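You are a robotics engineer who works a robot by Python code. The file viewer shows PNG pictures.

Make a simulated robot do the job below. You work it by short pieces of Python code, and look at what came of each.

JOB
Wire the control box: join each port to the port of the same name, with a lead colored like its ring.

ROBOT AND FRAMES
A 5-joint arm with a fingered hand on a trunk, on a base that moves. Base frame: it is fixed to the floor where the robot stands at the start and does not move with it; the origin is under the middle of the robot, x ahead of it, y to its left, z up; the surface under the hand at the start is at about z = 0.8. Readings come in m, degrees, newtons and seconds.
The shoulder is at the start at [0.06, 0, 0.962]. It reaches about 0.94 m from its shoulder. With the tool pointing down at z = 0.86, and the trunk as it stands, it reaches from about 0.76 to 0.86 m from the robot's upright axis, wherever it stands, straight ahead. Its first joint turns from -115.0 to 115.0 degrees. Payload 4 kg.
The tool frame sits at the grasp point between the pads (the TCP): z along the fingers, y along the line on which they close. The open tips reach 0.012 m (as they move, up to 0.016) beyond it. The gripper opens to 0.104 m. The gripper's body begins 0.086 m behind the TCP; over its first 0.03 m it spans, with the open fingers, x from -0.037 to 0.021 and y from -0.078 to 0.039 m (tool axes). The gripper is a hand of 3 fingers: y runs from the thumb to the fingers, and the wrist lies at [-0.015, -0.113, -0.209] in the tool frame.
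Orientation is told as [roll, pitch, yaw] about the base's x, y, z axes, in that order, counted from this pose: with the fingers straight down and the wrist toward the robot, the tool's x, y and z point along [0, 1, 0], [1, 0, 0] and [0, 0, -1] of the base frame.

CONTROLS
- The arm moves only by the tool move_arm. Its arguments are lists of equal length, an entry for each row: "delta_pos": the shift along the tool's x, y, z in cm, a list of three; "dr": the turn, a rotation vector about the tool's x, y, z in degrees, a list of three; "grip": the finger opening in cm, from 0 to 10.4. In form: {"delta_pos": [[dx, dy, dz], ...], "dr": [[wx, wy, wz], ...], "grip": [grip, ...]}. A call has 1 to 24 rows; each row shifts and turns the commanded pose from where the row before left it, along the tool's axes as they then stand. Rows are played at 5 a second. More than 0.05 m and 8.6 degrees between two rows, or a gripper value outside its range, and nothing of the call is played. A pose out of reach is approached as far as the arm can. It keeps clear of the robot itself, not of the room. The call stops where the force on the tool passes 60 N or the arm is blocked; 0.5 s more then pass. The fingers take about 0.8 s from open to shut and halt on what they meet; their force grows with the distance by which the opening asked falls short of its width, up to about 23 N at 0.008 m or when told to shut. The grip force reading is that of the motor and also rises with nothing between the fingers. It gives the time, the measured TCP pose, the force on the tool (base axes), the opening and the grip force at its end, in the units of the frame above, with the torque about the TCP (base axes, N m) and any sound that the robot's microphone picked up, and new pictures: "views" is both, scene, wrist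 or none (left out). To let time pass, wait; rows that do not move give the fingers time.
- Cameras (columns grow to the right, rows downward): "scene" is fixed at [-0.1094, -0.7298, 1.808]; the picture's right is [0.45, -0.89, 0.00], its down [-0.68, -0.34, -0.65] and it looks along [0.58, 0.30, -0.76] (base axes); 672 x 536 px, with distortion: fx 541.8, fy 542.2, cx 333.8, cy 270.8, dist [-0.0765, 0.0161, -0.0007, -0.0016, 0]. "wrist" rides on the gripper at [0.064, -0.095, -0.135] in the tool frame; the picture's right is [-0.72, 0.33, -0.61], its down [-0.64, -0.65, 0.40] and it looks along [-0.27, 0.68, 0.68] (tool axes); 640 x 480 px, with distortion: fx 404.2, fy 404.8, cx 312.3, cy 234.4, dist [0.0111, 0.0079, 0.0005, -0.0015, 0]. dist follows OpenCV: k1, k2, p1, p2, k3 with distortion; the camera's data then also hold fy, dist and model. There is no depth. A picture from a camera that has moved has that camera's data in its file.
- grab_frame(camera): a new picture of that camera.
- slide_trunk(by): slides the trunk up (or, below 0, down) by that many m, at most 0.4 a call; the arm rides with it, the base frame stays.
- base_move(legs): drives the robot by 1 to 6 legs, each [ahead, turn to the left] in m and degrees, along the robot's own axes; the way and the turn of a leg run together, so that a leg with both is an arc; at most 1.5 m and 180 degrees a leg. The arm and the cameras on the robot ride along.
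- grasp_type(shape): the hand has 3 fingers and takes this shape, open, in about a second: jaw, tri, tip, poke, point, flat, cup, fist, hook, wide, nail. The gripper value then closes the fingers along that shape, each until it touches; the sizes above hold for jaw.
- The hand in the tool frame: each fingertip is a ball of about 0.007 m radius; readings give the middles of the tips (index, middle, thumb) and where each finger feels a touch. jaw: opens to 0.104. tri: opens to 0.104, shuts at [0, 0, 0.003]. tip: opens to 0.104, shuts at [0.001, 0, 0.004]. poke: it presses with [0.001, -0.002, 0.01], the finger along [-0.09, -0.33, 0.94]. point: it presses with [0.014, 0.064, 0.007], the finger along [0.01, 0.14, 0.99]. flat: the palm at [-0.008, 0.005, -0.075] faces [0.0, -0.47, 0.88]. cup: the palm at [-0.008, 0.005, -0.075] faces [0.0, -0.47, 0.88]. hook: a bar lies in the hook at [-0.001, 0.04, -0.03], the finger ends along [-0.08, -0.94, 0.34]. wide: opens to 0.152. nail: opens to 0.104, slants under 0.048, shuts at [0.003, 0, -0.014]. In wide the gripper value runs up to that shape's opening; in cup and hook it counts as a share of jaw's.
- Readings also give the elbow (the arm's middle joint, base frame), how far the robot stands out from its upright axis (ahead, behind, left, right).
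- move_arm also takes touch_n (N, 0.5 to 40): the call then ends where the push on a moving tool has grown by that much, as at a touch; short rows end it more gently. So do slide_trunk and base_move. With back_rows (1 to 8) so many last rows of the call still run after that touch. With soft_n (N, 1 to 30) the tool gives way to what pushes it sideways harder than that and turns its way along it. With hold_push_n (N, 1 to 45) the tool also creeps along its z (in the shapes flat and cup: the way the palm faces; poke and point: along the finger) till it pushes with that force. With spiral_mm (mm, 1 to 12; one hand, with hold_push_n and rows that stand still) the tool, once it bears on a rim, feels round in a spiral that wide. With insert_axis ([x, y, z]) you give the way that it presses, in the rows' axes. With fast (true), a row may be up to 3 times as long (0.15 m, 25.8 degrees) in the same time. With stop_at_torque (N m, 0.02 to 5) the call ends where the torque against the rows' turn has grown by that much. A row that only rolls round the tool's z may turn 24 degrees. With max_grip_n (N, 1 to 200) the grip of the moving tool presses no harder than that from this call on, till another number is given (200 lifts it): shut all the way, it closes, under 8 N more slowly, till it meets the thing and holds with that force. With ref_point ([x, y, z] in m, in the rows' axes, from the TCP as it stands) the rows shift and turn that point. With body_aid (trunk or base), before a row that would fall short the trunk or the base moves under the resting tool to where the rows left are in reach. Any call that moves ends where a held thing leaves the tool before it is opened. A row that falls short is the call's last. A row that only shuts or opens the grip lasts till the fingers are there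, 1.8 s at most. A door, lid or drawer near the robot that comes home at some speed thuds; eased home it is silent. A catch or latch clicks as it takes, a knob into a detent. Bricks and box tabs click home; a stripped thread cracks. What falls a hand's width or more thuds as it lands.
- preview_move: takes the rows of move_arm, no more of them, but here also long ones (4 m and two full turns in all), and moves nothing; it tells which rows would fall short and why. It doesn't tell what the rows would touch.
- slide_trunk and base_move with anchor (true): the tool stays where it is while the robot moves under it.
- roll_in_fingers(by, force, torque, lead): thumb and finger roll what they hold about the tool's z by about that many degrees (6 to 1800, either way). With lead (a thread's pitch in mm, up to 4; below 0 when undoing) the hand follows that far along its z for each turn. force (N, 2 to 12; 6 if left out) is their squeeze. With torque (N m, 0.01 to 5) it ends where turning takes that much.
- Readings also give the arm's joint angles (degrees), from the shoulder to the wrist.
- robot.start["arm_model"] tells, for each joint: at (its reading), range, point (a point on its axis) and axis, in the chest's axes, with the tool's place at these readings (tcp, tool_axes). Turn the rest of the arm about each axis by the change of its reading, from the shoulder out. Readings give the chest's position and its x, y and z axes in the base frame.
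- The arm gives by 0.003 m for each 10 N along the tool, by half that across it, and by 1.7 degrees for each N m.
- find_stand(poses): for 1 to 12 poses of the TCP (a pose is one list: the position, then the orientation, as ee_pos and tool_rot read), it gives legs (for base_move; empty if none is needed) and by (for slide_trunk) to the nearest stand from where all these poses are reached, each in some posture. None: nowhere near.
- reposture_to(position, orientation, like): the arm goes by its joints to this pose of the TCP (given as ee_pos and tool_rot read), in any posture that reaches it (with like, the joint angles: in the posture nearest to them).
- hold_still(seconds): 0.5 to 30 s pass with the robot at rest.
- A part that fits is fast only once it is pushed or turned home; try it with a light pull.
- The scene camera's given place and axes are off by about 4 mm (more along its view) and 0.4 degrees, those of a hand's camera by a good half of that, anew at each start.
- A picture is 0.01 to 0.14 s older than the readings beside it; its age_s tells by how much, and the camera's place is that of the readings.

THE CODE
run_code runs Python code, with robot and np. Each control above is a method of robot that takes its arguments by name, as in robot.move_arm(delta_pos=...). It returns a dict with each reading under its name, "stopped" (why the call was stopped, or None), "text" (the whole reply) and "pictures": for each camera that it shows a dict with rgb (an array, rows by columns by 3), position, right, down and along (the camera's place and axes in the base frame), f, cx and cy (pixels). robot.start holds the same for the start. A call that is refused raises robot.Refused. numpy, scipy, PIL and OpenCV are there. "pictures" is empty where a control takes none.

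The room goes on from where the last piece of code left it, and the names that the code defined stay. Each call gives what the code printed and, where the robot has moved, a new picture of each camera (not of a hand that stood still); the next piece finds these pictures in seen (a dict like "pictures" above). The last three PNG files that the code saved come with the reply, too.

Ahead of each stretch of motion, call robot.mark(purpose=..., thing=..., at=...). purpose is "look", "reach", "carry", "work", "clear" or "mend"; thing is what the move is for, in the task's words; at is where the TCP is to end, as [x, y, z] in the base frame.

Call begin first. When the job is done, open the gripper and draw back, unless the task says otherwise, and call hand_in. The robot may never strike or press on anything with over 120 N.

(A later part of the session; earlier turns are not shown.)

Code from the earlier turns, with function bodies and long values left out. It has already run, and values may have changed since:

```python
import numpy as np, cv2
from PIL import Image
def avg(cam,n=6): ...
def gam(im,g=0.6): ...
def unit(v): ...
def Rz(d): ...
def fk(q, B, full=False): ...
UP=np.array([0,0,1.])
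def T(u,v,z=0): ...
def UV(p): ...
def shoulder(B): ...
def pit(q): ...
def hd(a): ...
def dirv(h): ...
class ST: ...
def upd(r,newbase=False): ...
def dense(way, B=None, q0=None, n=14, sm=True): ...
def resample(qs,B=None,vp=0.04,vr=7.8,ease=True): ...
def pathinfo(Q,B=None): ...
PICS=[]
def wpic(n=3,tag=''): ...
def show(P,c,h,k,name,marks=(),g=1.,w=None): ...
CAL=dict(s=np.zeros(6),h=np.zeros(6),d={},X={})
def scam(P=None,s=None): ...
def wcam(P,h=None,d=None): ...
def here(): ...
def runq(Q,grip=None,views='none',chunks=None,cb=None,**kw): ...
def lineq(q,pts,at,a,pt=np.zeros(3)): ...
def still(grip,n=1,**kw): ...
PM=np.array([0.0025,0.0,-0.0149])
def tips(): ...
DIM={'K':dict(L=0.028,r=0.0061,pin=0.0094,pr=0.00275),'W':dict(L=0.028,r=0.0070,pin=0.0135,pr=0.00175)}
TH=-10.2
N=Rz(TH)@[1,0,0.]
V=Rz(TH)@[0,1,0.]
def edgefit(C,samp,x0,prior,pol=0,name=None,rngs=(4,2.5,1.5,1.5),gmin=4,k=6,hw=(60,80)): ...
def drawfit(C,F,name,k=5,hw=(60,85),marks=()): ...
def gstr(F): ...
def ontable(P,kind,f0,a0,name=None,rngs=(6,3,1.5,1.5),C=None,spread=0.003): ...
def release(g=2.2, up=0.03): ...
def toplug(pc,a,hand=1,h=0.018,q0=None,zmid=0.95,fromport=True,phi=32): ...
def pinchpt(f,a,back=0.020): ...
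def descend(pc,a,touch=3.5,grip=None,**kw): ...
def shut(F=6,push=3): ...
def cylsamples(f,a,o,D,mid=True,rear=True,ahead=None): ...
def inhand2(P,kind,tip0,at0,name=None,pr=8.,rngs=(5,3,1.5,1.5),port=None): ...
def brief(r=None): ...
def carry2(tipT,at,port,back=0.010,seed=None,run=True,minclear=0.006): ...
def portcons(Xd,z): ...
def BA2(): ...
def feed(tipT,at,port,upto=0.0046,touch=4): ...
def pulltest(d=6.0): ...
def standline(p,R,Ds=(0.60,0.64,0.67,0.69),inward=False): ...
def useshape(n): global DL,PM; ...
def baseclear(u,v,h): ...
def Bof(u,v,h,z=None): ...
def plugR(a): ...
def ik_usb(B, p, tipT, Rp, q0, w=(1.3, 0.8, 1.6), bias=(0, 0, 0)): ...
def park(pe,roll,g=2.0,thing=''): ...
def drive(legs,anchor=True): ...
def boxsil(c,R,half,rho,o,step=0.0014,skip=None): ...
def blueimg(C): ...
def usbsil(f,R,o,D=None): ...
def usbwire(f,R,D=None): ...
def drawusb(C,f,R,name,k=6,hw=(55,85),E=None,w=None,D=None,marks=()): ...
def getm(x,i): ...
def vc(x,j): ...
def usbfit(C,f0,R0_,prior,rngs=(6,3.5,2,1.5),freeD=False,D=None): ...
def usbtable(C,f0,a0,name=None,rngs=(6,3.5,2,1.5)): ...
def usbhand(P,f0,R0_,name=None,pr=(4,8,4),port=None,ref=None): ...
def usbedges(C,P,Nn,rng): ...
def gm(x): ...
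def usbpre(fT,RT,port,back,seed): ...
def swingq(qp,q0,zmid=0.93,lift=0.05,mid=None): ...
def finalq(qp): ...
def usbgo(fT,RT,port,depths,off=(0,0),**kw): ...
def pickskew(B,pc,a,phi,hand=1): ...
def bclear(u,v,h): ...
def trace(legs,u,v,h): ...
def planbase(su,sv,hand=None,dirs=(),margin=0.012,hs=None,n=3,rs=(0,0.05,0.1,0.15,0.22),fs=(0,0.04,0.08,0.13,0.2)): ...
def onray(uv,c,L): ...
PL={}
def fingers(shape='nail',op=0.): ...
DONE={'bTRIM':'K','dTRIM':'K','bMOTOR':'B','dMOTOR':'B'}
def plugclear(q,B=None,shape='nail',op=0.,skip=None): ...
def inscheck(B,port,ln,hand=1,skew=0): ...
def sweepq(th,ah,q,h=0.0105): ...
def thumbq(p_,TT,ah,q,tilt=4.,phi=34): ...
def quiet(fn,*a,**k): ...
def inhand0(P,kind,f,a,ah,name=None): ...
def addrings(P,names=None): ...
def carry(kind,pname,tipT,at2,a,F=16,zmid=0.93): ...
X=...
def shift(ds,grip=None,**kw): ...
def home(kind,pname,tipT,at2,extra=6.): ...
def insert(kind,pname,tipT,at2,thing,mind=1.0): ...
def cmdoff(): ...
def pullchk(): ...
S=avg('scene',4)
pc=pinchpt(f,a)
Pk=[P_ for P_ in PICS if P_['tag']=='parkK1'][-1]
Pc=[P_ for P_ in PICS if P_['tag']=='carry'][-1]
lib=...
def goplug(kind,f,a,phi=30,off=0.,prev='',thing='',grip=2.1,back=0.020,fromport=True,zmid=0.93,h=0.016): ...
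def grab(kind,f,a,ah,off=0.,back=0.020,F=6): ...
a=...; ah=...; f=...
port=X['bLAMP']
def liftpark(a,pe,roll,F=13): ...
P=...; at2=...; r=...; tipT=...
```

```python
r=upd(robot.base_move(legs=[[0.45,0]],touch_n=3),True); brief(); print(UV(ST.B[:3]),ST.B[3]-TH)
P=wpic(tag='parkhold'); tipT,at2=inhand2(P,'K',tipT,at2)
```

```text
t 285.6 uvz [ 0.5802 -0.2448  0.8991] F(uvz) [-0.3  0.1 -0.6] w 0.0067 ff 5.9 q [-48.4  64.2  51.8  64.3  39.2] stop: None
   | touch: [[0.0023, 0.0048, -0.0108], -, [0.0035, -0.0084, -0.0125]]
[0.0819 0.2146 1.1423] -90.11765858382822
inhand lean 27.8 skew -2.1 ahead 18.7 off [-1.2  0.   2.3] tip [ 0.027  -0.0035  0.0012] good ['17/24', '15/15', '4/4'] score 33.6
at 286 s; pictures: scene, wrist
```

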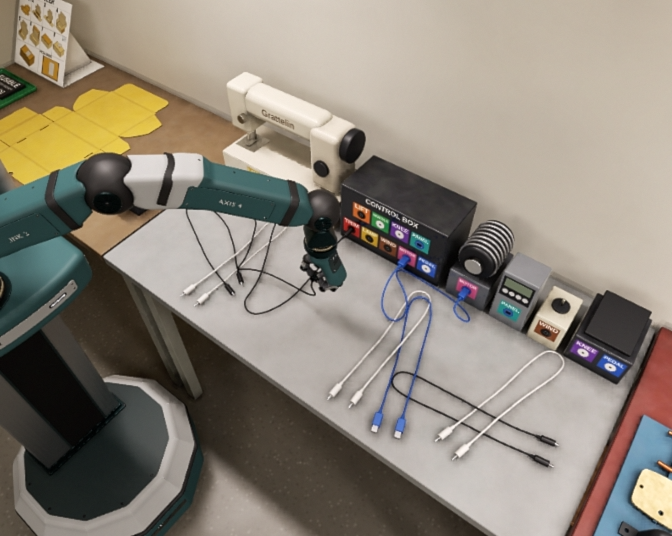

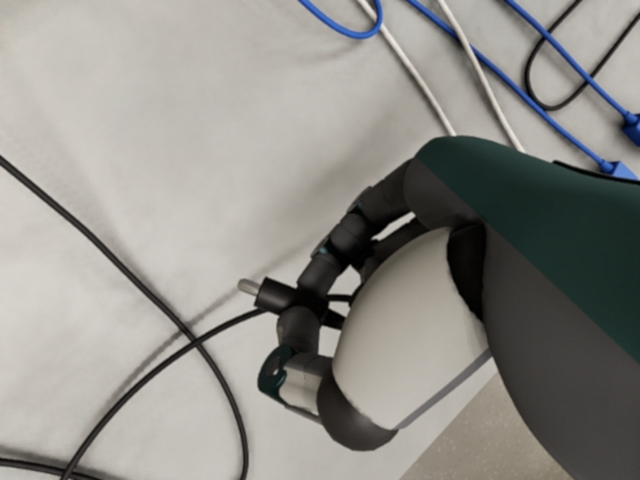

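```python
r=drive([[0.23,0],[0.11,20]])
P=wpic(tag='parkhold'); tipT,at2=inhand2(P,'K',tipT,at2)
print(inscheck(ST.B,port,28,skew=-2))
sd=[ST.B[3]-hd(port-shoulder(ST.B)),60,70,20,100]
if carry2(tipT,at2,port,back=0.008,seed=sd):
    P=wpic(tag='pre'); addrings(P); X=BA2(); port=X['bLAMP']; tipT,at2=inhand2(P,'K',tipT,at2,name='a.png',port=port); print(plugclear(ST.q))
```

```text
t 294.1 uvz [ 0.5797 -0.2477  0.8994] F(uvz) [ 0.1 -0.5 -0.2] w 0.0067 ff 6.4 q [-57.9  34.8 109.2  36.1  68.3] stop: None
   | touch: [[0.0016, 0.0039, -0.0112], -, [0.0035, -0.0085, -0.012]]
centre [ 0.099 -0.127  1.141] hd -70.6 shoulder [ 0.119 -0.183  1.141]
inhand lean 27.6 skew -1.5 ahead 18.7 off [-1.2 -0.1  2.2] tip [ 0.0271 -0.0033  0.0011] good ['17/23', '15/15', '4/4'] score 33.2
e 0.0 q [-63.  59.  80.  21. 101.] tilt 38 clr 0.015 plugs (np.float64(0.005), 't1', 'face') / 0.0048
pre [-63.  56.  86.  17. 100.] err 0.0 0.0 clear at home (np.float64(0.013245331391925644), 5) y [-0.03 -0.79 -0.61]
rows 10 min clear 0.027 part 6 row 9 qmin [-63.  36.  86.  17.  71.] qmax [-58.  56. 108.  34. 100.]
t 296.6 uvz [ 0.7692 -0.2428  0.8348] F(uvz) [-0.3  0.6 -0.2] w 0.0055 ff 6.1 q [-62.6  55.5  86.5  17.  100.2] stop: None
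   | touch: [[0.0021, 0.0044, -0.0109], -, [0.0034, -0.008, -0.0112]]
rings [('bLAMP', [1.8, -0.9], 0.98), ('bLIFT', [2.7, -2.0], 0.92), ('bNEEDLE', [2.2, -1.6], 0.82), ('bWIND', [1.2, -0.4], 0.9)]
inhand lean 26.6 skew 2.8 ahead 18.8 off [-1.4 -0.6  2.8] tip [ 0.0272 -0.001   0.0016] good ['23/24', '15/15', '2/4'] score 36.1
   tip-port [-7.9 -1.3 -1.3] axis off (v,z deg) [-4.1 -1.7]
a.png origin [183 235] k 5
(np.float64(0.0263), 't1', 'bTRIM')
at 297 s; pictures: scene, wrist, a.png
```

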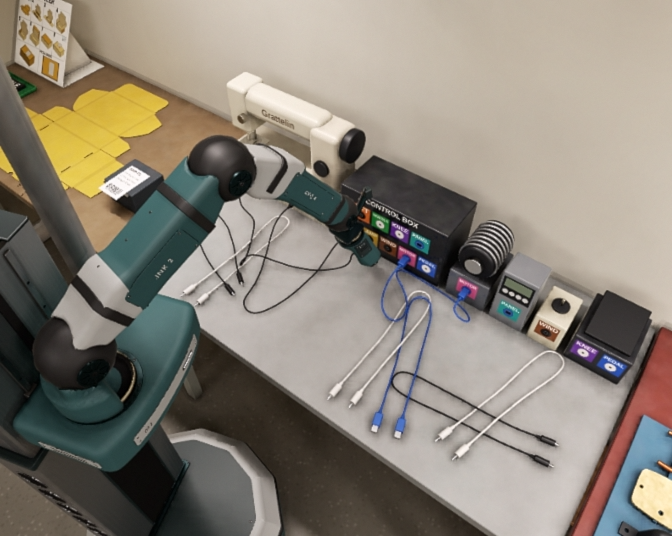

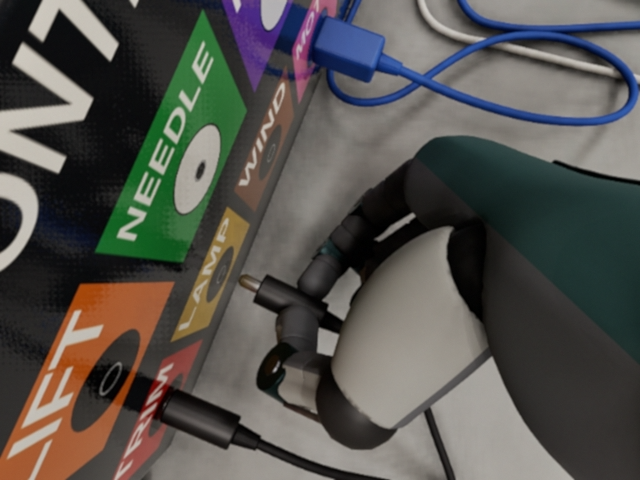

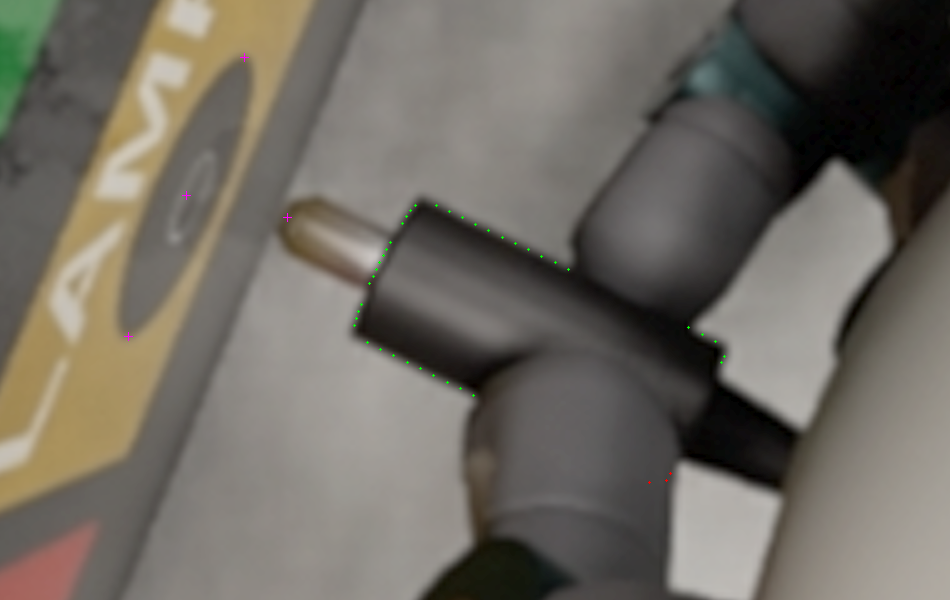

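```python
s=open('lib16.py').read(); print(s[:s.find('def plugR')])
S=avg('scene',3); Image.fromarray(cv2.resize(S['rgb'],None,fx=2,fy=2,interpolation=cv2.INTER_CUBIC)).save('c.png')
P=wpic(tag='look'); tipT,at2=inhand2(P,'K',tipT,at2,name='a.png',port=X['bLAMP']); brief()
Image.fromarray(cv2.resize(P['rgb'],None,fx=1.5,fy=1.5,interpolation=cv2.INTER_CUBIC)).save('b.png')
```

```text
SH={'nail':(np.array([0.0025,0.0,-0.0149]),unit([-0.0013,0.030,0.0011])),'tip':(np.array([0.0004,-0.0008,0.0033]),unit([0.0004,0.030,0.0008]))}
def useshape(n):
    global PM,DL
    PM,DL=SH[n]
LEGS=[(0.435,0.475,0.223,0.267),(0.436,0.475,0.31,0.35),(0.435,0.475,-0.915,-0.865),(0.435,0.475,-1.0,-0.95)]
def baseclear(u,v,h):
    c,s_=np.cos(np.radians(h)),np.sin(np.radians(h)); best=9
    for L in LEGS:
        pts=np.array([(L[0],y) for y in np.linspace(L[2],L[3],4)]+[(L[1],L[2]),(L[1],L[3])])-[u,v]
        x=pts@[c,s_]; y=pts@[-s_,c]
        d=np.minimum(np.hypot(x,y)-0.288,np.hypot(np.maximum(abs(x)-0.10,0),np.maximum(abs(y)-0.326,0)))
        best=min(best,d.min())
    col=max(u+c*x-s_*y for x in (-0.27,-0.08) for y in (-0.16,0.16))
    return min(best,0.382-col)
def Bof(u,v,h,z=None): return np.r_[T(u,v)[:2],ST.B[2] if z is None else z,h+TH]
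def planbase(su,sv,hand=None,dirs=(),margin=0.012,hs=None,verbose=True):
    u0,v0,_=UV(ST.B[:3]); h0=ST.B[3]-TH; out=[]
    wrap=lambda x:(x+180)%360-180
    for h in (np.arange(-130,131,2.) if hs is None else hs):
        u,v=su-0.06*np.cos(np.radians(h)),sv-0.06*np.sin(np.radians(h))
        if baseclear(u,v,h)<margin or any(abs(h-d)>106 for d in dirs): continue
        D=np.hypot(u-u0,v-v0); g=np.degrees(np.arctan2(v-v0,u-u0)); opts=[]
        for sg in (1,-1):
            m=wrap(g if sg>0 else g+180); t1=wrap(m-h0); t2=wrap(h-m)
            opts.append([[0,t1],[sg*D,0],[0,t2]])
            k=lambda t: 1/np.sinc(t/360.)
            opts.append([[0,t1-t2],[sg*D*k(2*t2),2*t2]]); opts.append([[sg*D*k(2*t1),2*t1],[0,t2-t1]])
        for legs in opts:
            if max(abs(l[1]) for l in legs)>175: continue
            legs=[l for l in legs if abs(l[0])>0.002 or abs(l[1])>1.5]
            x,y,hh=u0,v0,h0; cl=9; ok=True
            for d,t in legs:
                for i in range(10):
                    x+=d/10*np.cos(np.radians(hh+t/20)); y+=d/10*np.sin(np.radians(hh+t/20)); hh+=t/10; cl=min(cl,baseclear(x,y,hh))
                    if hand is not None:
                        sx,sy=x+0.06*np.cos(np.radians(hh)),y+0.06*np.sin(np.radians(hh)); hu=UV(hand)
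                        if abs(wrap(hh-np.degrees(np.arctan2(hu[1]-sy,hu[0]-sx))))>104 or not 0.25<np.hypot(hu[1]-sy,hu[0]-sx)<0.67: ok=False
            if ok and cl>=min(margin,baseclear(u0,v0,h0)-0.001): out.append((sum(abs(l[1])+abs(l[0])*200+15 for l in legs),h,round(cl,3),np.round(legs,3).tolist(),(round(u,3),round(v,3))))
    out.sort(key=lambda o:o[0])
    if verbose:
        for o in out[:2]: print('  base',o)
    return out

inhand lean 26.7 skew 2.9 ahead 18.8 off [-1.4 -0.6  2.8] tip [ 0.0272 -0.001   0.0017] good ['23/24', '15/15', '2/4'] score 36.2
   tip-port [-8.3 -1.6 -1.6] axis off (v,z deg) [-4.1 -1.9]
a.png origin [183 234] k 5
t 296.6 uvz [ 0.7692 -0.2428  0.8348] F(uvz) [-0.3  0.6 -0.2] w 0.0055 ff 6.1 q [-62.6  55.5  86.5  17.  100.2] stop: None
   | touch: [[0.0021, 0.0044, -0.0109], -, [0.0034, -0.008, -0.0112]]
at 297 s; pictures: c.png, a.png, b.png
```

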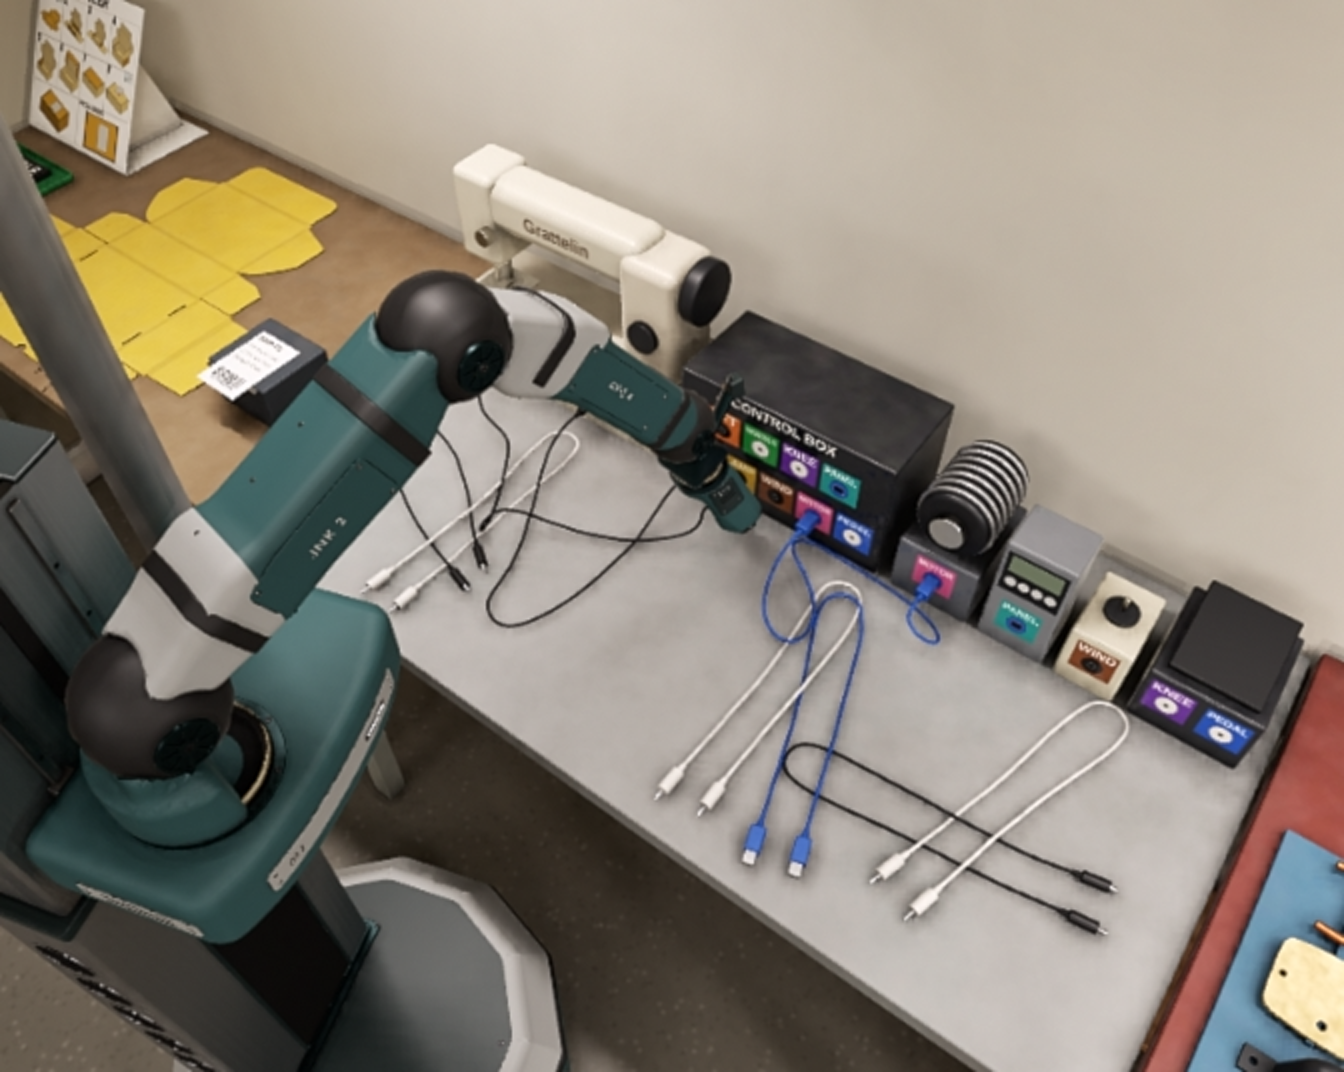

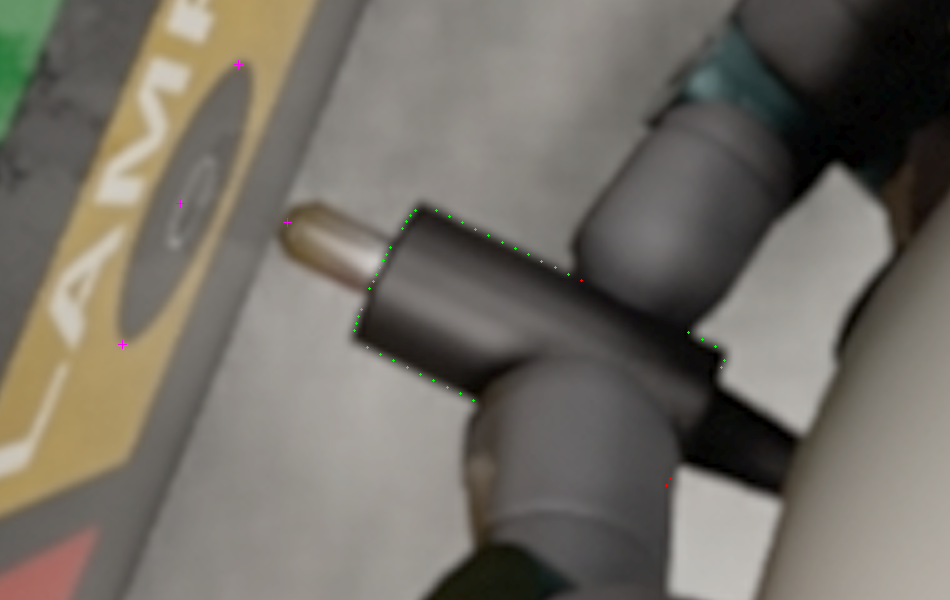

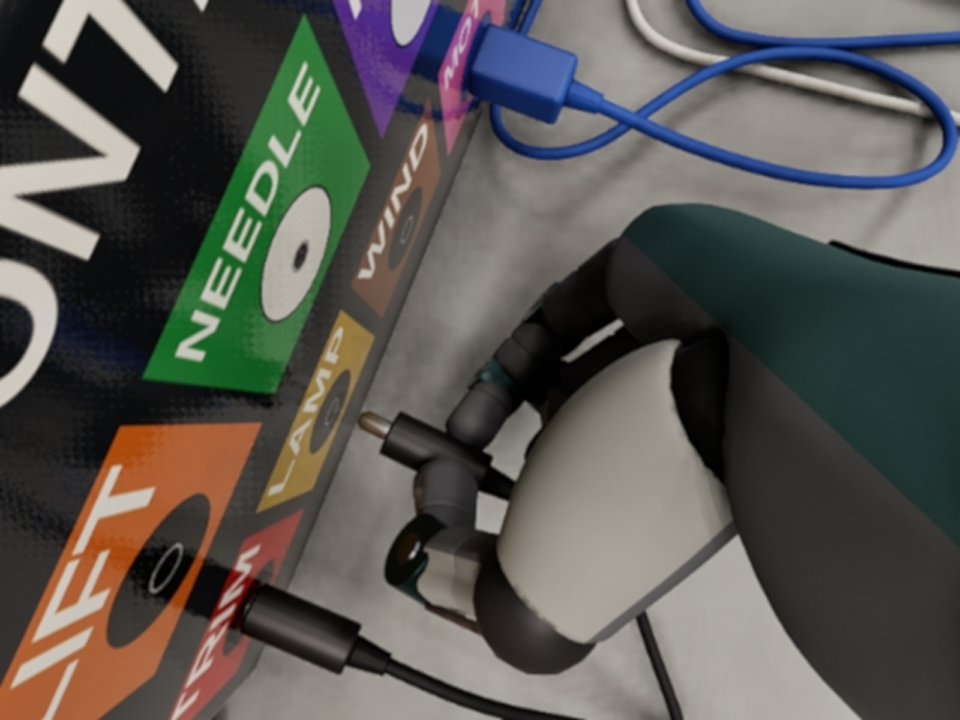

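```python
ok=insert('K','bLAMP',tipT,at2,"black lead's second plug into the control box's LAMP port"); print(ok)
```

```text
t 299.4 uvz [ 0.7796 -0.2458  0.8367] F(uvz) [-1.8  0.5 -0.6] w 0.0054 ff 12.2 q [-62.4  56.4  84.8  15.6  95.5] stop: stopped in row 9: the force on the tool changed by as much as was asked
   | touch: [[0.0021, 0.0041, -0.0087], -, [0.0022, -0.0077, -0.01]]
tip-port (if not slid) [ 1.6 -2.2  0.4]
inhand lean 30.5 skew 2.8 ahead 18.6 off [-1.7 -0.2  3. ] tip [ 0.0255 -0.001   0.0032] good ['22/24', '15/15', '4/4'] score 35.4
   tip-port [ 2.   0.  -0.9] axis off (v,z deg) [ 2.4 -3. ]
b.png origin [184 236] k 5
t 301.4 uvz [ 0.7904 -0.2435  0.8354] F(uvz) [-10.5   0.7  -0.1] w 0.0063 ff 12.6 q [-62.7  57.9  82.   17.2  95.7] stop: None
   | touch: [[0.0028, 0.0043, -0.0098], -, [0.0022, -0.0073, -0.0096]]
tip-port [12.5  0.1 -0.5]
a.png origin 215 250 k 5
False
at 301 s; pictures: scene, wrist, b.png, a.png
```

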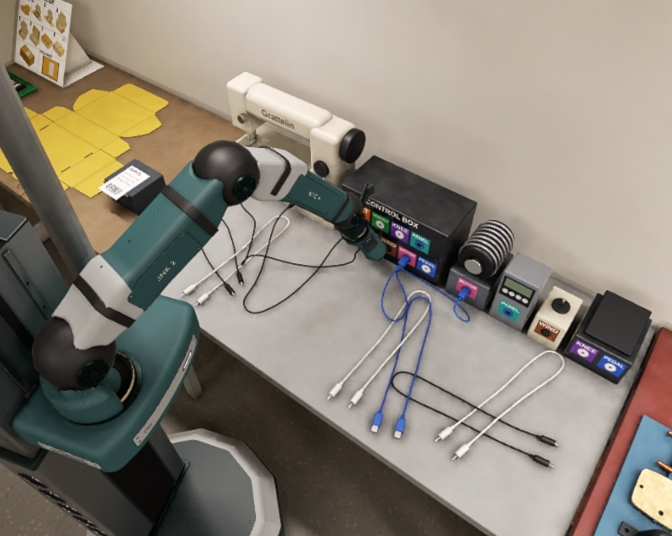

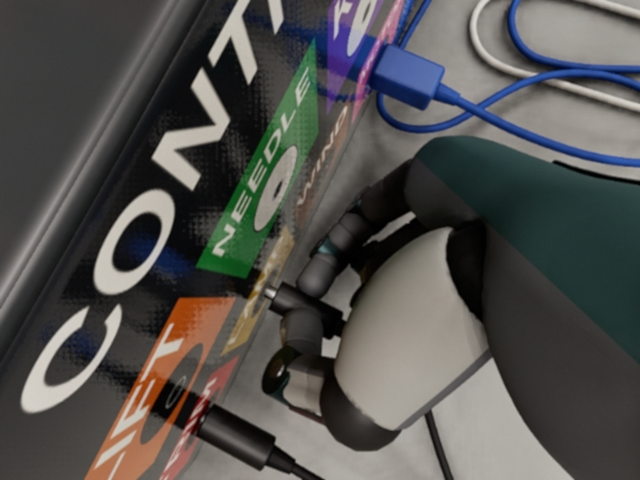

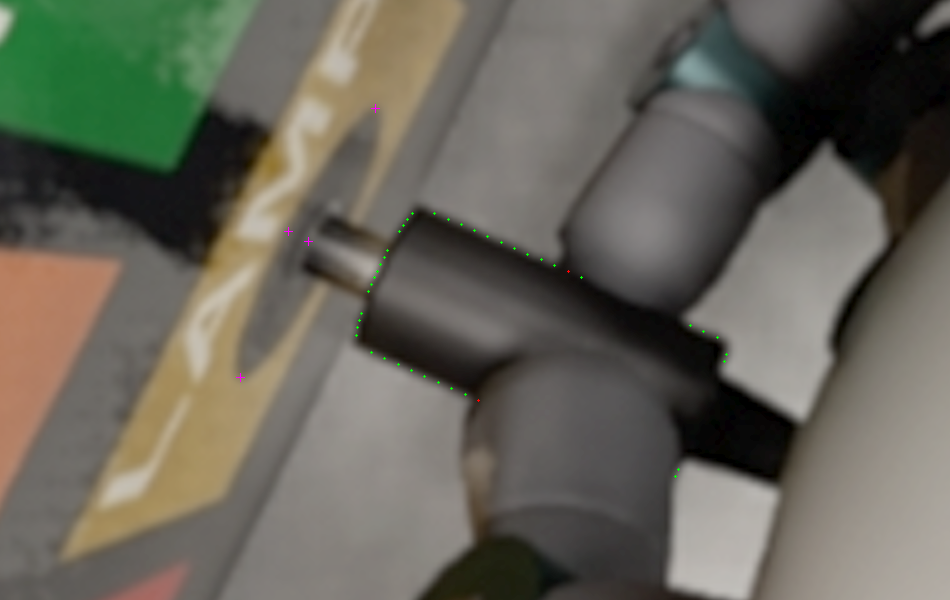

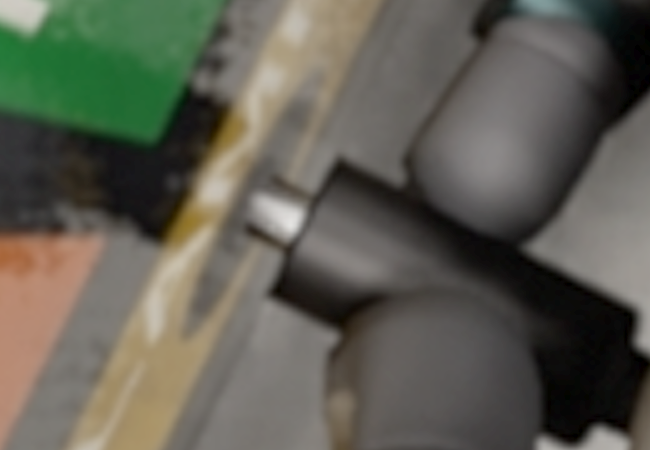

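```python
P=PICS[-1]; t3,a3=inhand2(P,'K',tipT-at2*0.006,at2,name='a.png',port=X['bLAMP']); print(ST.r['fingertips']); print(ST.r['text'])
```

```text
inhand lean 22.8 skew 1.2 ahead 12.7 off [-1.7  0.1  4. ] tip [ 0.0216 -0.0014 -0.0018] good ['20/24', '15/15', '4/4'] score 34.0
   tip-port [5.9 0.8 0.6] axis off (v,z deg) [-0.8  3.9]
a.png origin [203 245] k 5
[[0.0043, 0.0086, -0.0133], [-0.008, -0.0022, -0.0597], [0.0015, -0.0125, -0.0154]]
time: 301.4
ee_pos: [0.7348, -0.3796, 0.8354]
tool_rot: [28.4, 35.7, -96.7]
force: [-10.2, 2.5, -0.1]
moment: [-0.01, -0.08, -0.05]
gripper_width: 0.0063
finger_force: 12.6
shape: nail
fingertips: [[0.0043, 0.0086, -0.0133], [-0.008, -0.0022, -0.0597], [0.0015, -0.0125, -0.0154]]
touch: [[0.0028, 0.0043, -0.0098], -, [0.0022, -0.0073, -0.0096]]
joint angles: [-62.7, 57.9, 0.0, 82.0, 0.0, 17.2, 95.7]
elbow: [0.3732, -0.2968, 1.2918]
joints allow a turn about the tool's z of: [0.0, -20.0]
trunk travel left (down, up): [-0.655, 0.335]
robot x, y, heading: [0.0746, -0.1409, -80.8]
stands out: [0.41, 0.286, 0.622, 0.326]
chest position: [0.0747, -0.143, 1.1426]
chest axes: [[0.1596, -0.9872, 0.0003], [0.9872, 0.1596, 0.0005], [-0.0006, 0.0002, 1.0]]
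at 301 s; pictures: a.png
```

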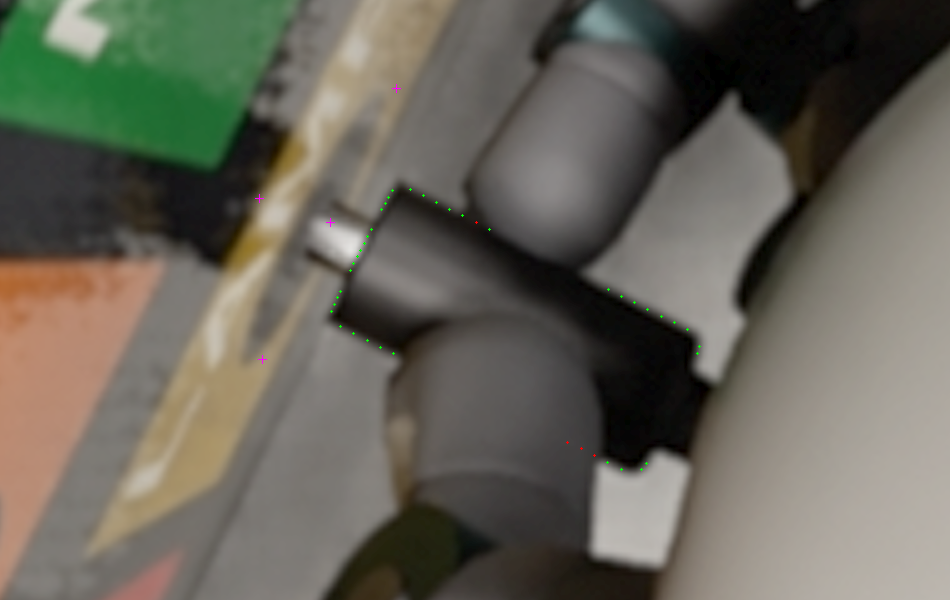

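```python
robot.mark(purpose="work",thing="black lead's second plug into the control box's LAMP port",at=(X['bLAMP']-N*0.008).tolist())
r=shift([(0,0,0),(0.3,0,-0.2),(2.3,0,-0.4),(4.3,0,-0.5),(6.0,0,-0.5)],touch_n=6,max_grip_n=15.5)
snap='snap' in r['text']
if snap: pullchk(); DONE['bLAMP']='K'
P=wpic(tag='home'); t3,a3=inhand2(P,'K',t3,a3,name='a.png',port=X['bLAMP']); print(snap)
```

```text
t 302.9 uvz [ 0.7893 -0.2438  0.8332] F(uvz) [-9.3 -0.8 -2.9] w 0.0058 ff 15.2 q [-62.6  58.1  81.8  17.7  96.5] stop: stopped in row 5: the force on the tool changed by as much as was asked
   | touch: [[0.0131, 0.0028, -0.0073], -, [0.0067, -0.0087, -0.0089]]
inhand lean 21.7 skew -2.7 ahead 8.3 off [-2.1  0.2  5.2] tip [ 0.0217 -0.0033 -0.0018] good ['17/24', '14/15', '4/4'] score 32.3
   tip-port [ 5.1  0.6 -1.2] axis off (v,z deg) [0.8 6.8]
a.png origin [208 248] k 5
False
at 303 s; pictures: scene, wrist, a.png
```

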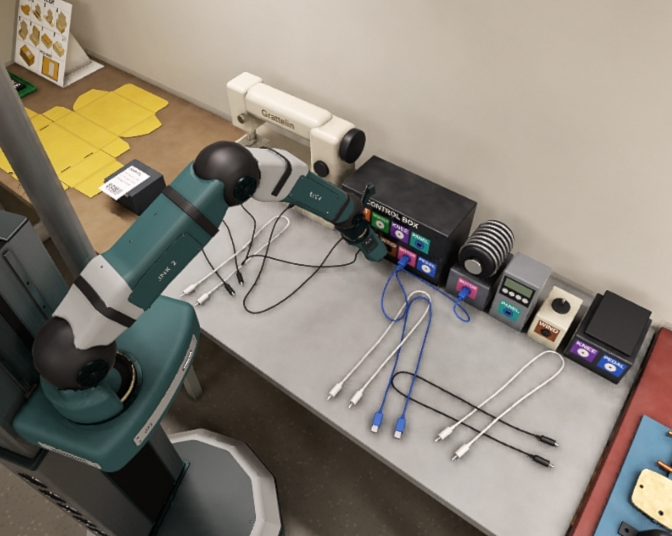

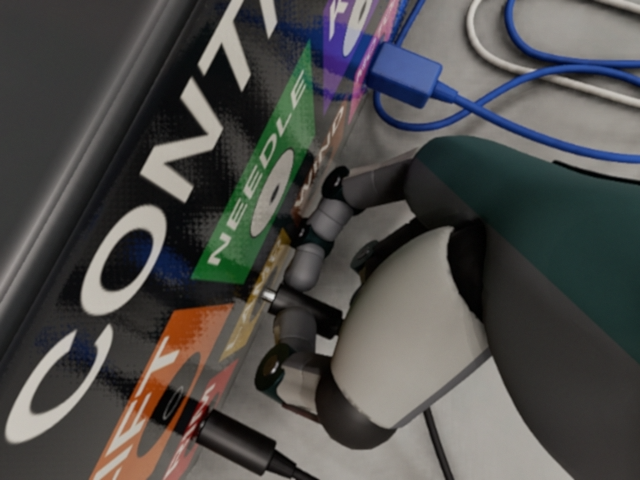

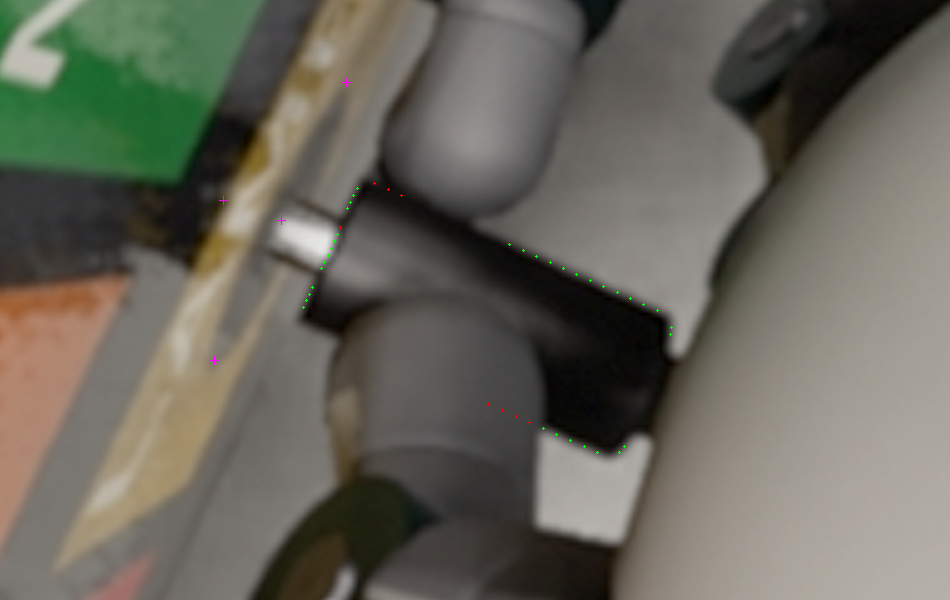

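```python
def regrip(pname,back,g=2.0,dz=-0.0005,dv=0.,F=13):
    port=CAL['X'][pname]; still(g)
    p,R=here(); pm=p+R@PM; tgt=port-N*back+UP*dz+V*dv; d=UV(tgt-pm)*1000; print('regrip shift',d.round(1))
    shift([d*np.array([.5,.5,.3]),d,d]); P=wpic(tag='regrip'); return P
robot.mark(purpose="mend",thing="black lead's second plug in the control box's LAMP port",at=(X['bLAMP']-N*0.02).tolist())
P=regrip('bLAMP',0.0255,dz=-0.001)
C=wcam(P); f0=X['bLAMP']-N*0.0045
def inport(P,kind,pname,gap,name='a.png'):
    C=wcam(P); port=CAL['X'][pname]; D=DIM[kind]
    def get(x): 
        a=unit(N+V*np.radians(x[3])+UP*np.radians(x[4])); return port+T(0,x[1]/1000,x[2]/1000)-a*(gap+x[0]/1000),a
    F=edgefit(C,lambda x:cylsamples(*get(x),C['position'],D),np.zeros(6),lambda x:np.r_[x[0]/5,x[1:3]/0.5,x[3:5]/6],pol=1 if kind=='K' else 0,rngs=(5,3,1.5,1.5))
    f,a=get(F['x']); print('inport gap %.1f'%(gap*1000+F['x'][0]),'off',F['x'][1:3].round(1),'ang',F['x'][3:5].round(1),gstr(F),'score %.1f'%F['score'])
    if name: drawfit(C,F,name,hw=(60,95))
    return f,a
f,a=inport(P,'K','bLAMP',0.0045); t=tips(); print((np.array([UV(x-f) for x in t])*1000).round(1))
```

```text
regrip shift [-7.2  5.   0.6]
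t 305.8 uvz [ 0.7859 -0.2394  0.8363] F(uvz) [-0.1  0.3 -0.4] w 0.0201 ff 0.1 q [-63.   57.   83.8  16.   96.1] stop: None
inport gap 6.2 off [ 1.  -0.1] ang [0.8 3.6] ['37/44', '15/15', '2/4'] score 48.9
a.png origin [205 236] k 5
[[-12.8 -14.1  -9. ]
 [-39.3 -12.5  22.7]
 [-15.9  14.3  13.2]]
at 306 s; pictures: scene, wrist, a.png
```

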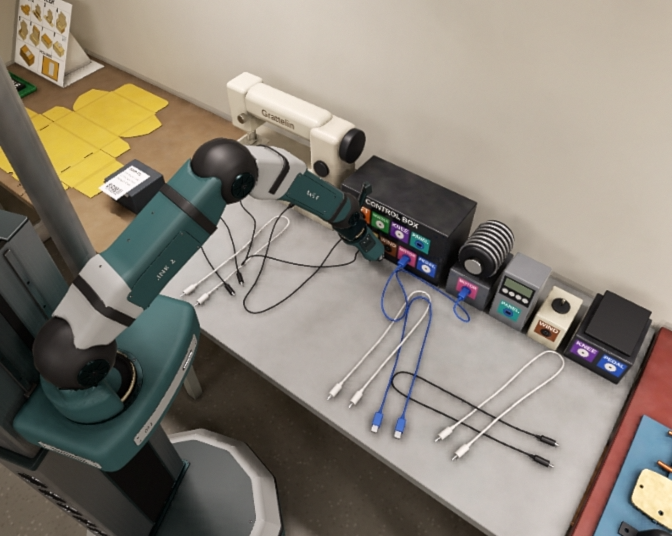

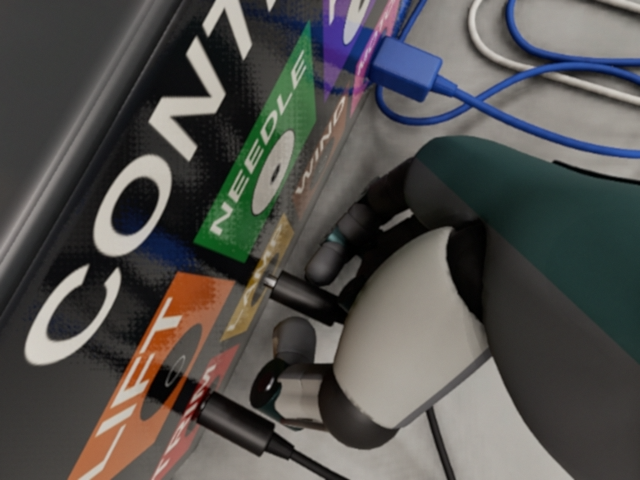

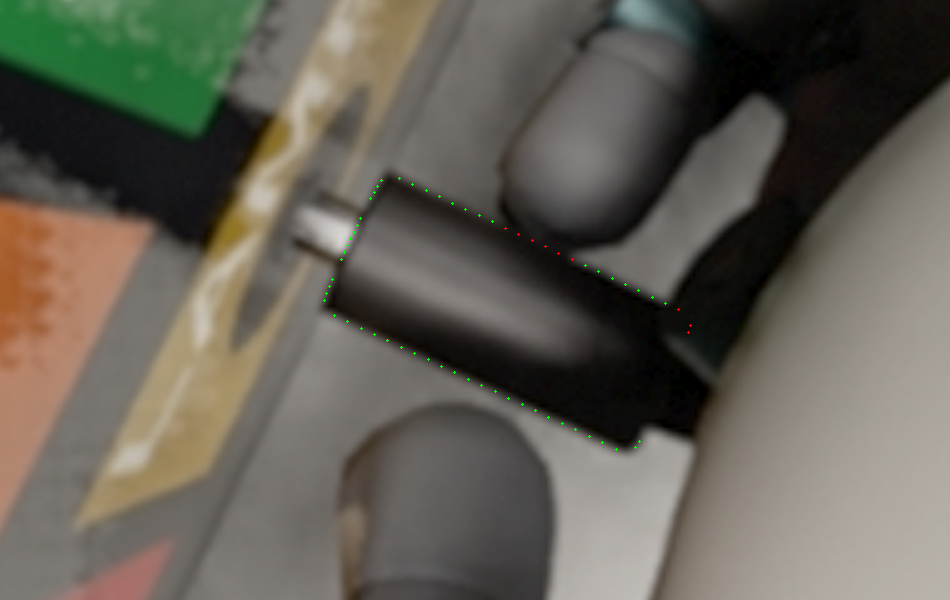

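```python
p,R=here(); print('PM',PM,'rel f',(UV(p+R@PM-f)*1000).round(1), 'tips tool',ST.r['fingertips'], 'f-port',UV(f-X['bLAMP'])*1000)
print('tool axes uvz',[UV(R[:,i]).round(2) for i in range(3)])
print(UV(X['bLAMP']),UV(p),UV(ST.p),UV(fk(ST.q,ST.B)[0]))
for L in ST.log[-8:]: print(L['time'],UV(L['ee_pos']),UV(L['force']).round(1),L['fingertips'],L['gripper_width'])
```

```text
PM [ 0.0025  0.     -0.0149] rel f [-15.5  -0.1   2.6] tips tool [[0.0035, 0.0183, -0.0131], [-0.0081, -0.003, -0.0466], [0.003, -0.0179, -0.0148]] f-port [-6.2207  0.9227 -0.5074]
tool axes uvz [array([ 0.89, -0.23,  0.39]), array([ 0.05, -0.81, -0.59]), array([ 0.45,  0.54, -0.71])]
[ 0.8029 -0.248   0.8458] [ 0.7857 -0.2385  0.8363] [ 0.7859 -0.2394  0.8363] [ 0.7848 -0.2392  0.8358]
285.6 [ 0.5802 -0.2448  0.8991] [-0.3  0.1 -0.6] [[0.0037, 0.0087, -0.0138], [-0.0088, -0.002, -0.0588], [0.003, -0.0136, -0.0146]] 0.0067
294.1 [ 0.5797 -0.2477  0.8994] [ 0.1 -0.5 -0.2] [[0.0037, 0.0087, -0.0138], [-0.0088, -0.002, -0.0588], [0.003, -0.0136, -0.0146]] 0.0067
296.6 [ 0.7692 -0.2428  0.8348] [-0.3  0.6 -0.2] [[0.003, 0.0093, -0.0132], [-0.008, -0.0022, -0.0597], [0.0037, -0.013, -0.0143]] 0.0055
299.4 [ 0.7796 -0.2458  0.8367] [-1.8  0.5 -0.6] [[0.0043, 0.0086, -0.0133], [-0.008, -0.0022, -0.0597], [0.002, -0.0131, -0.0145]] 0.0054
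301.4 [ 0.7904 -0.2435  0.8354] [-10.5   0.7  -0.1] [[0.0043, 0.0086, -0.0133], [-0.008, -0.0022, -0.0597], [0.0015, -0.0125, -0.0154]] 0.0063
302.9 [ 0.7893 -0.2438  0.8332] [-9.3 -0.8 -2.9] [[0.0104, 0.0089, -0.0136], [-0.008, -0.0022, -0.0597], [0.0044, -0.0141, -0.0135]] 0.0058
305.1 [ 0.7891 -0.2443  0.8327] [-0.3  0.1  0.1] [[0.0035, 0.0183, -0.0131], [-0.0083, -0.0031, -0.0498], [0.0023, -0.0193, -0.0149]] 0.0211
305.8 [ 0.7859 -0.2394  0.8363] [-0.1  0.3 -0.4] [[0.0035, 0.0183, -0.0131], [-0.0081, -0.003, -0.0466], [0.003, -0.0179, -0.0148]] 0.0201
at 306 s; pictures: none, as the robot has not moved
```

```python
p,R=here(); tgt=f-a*0.0205+R[:,2]*0.0008; d=UV(tgt-(p+R@PM))*1000; print(d)
shift([d*.6,d,d]); p,R=here(); e=UV(p+R@PM-tgt)*1000; print('err',e.round(1))
if np.linalg.norm(e)<2.0:
    still(0,2,max_grip_n=13); brief(); P=wpic(tag='regrip2'); p,R=here()
    tipT,at2=inhand2(P,'K',R.T@(f+a*0.0094-p),R.T@a,name='a.png',port=X['bLAMP']); print(ST.r['fingertips'])
```

```text
[-4.6416  0.2395 -4.4471]
t 306.7 uvz [ 0.7808 -0.2374  0.8325] F(uvz) [ 0.5 -0.6  1. ] w 0.0201 ff 0.0 q [-63.   56.9  85.   15.   96.1] stop: None
   | touch: [-, [-0.0102, 0.0019, -0.0225], -]
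err [-0.3  0.9  0.6]
t 308.2 uvz [ 0.7807 -0.2375  0.8323] F(uvz) [-1.  -0.3  0.6] w 0.0076 ff 12.8 q [-63.   56.9  85.   15.   96.1] stop: None
   | meanF(uvz) [-0.  -0.4  0.1]
   | touch: [[0.0035, 0.0047, -0.0154], -, [0.0033, -0.009, -0.0164]]
inhand lean 27.6 skew 4.7 ahead 21.4 off [ 1.3  0.2 -2.5] tip [ 0.0314  0.0004 -0.0036] good ['22/24', '14/15', '2/4'] score 34.6
   tip-port [ 5.1 -0.   0.9] axis off (v,z deg) [-0.8 -1.8]
a.png origin [182 222] k 5
[[0.0033, 0.0088, -0.0148], [-0.009, -0.0043, -0.0543], [0.0024, -0.0134, -0.016]]
at 308 s; pictures: scene, wrist, a.png
```

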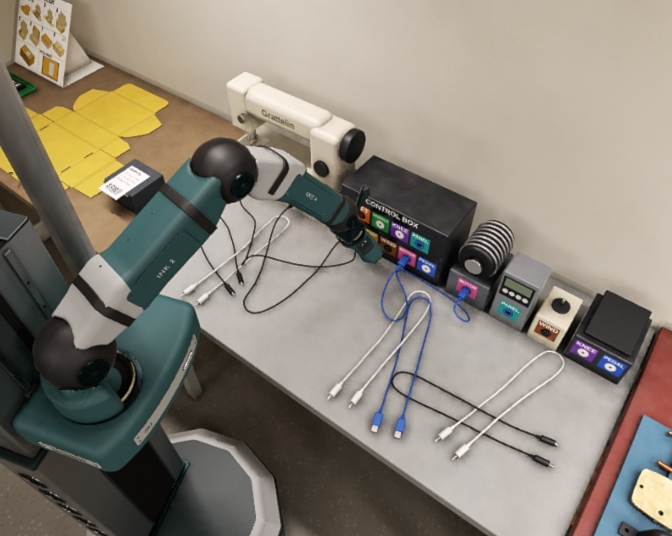

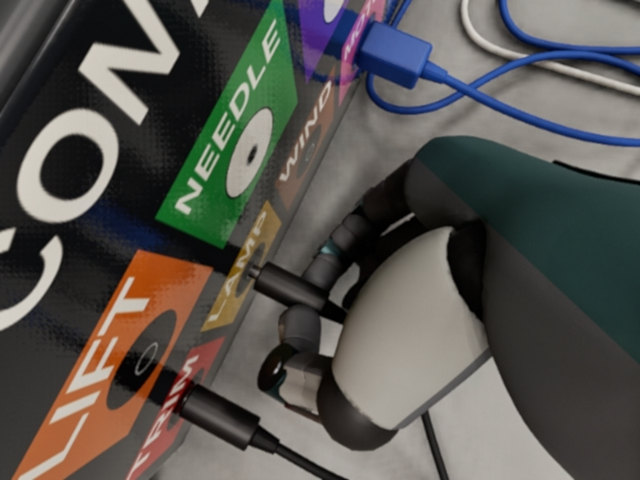

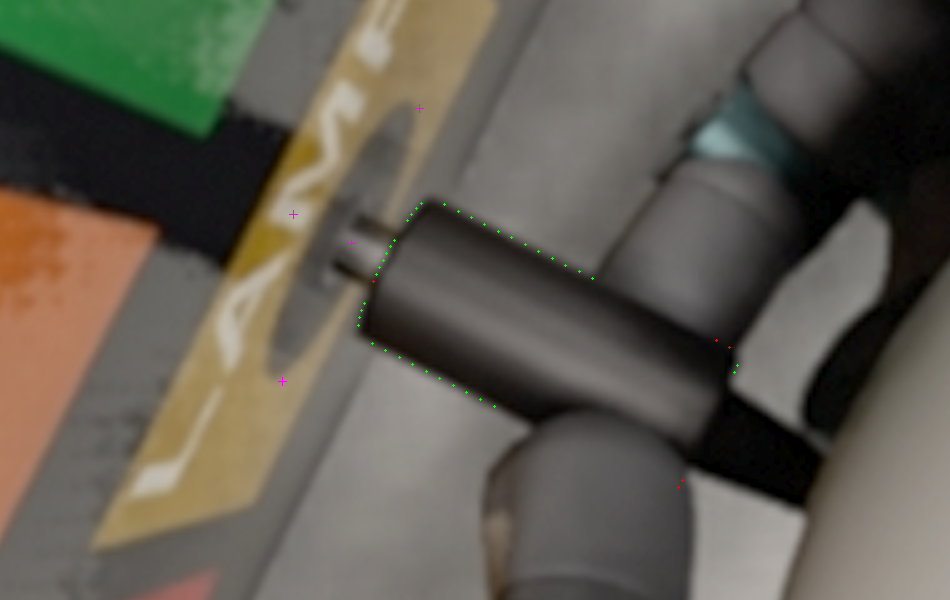

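```python
robot.mark(purpose="work",thing="black lead's second plug into the control box's LAMP port",at=(X['bLAMP']-N*0.012).tolist())
r=shift([(u,0,0) for u in (2,4,6,8,9.5,11)],touch_n=14)
snap='snap' in r['text']
if snap: pullchk(); DONE['bLAMP']='K'
P=wpic(tag='home'); t3,a3=inhand2(P,'K',tipT,at2,name='a.png',port=X['bLAMP']); print(snap)
```

```text
t 309.8 uvz [ 0.7875 -0.238   0.8298] F(uvz) [-10.4  -0.9  -0.1] w 0.0076 ff 12.9 q [-63.1  58.1  82.7  16.2  96.4] stop: None
   | touch: [[0.004, 0.0053, -0.0147], -, [0.0018, -0.0069, -0.0173]]
   | heard: snap
t 310.9 uvz [ 0.7861 -0.2371  0.8308] F(uvz) [ 1.  -1.6 -0.3] w 0.0069 ff 12.6 q [-63.1  57.5  83.7  15.7  96.2] stop: None
   | meanF(uvz) [ 1.7 -1.1  0.1]
   | touch: [[0.0038, 0.0054, -0.0145], -, [0.0037, -0.0072, -0.0156]]
inhand lean 15.2 skew -2.4 ahead 23.8 off [ 0.7  0.3 -2.5] tip [ 0.0358 -0.0032 -0.0093] good ['24/26', '11/15', '0/4'] score 30.3
   tip-port [10.6  0.2  7.8] axis off (v,z deg) [-2.4 12.4]
a.png origin [179 219] k 5
True
at 311 s; pictures: scene, wrist, a.png
```

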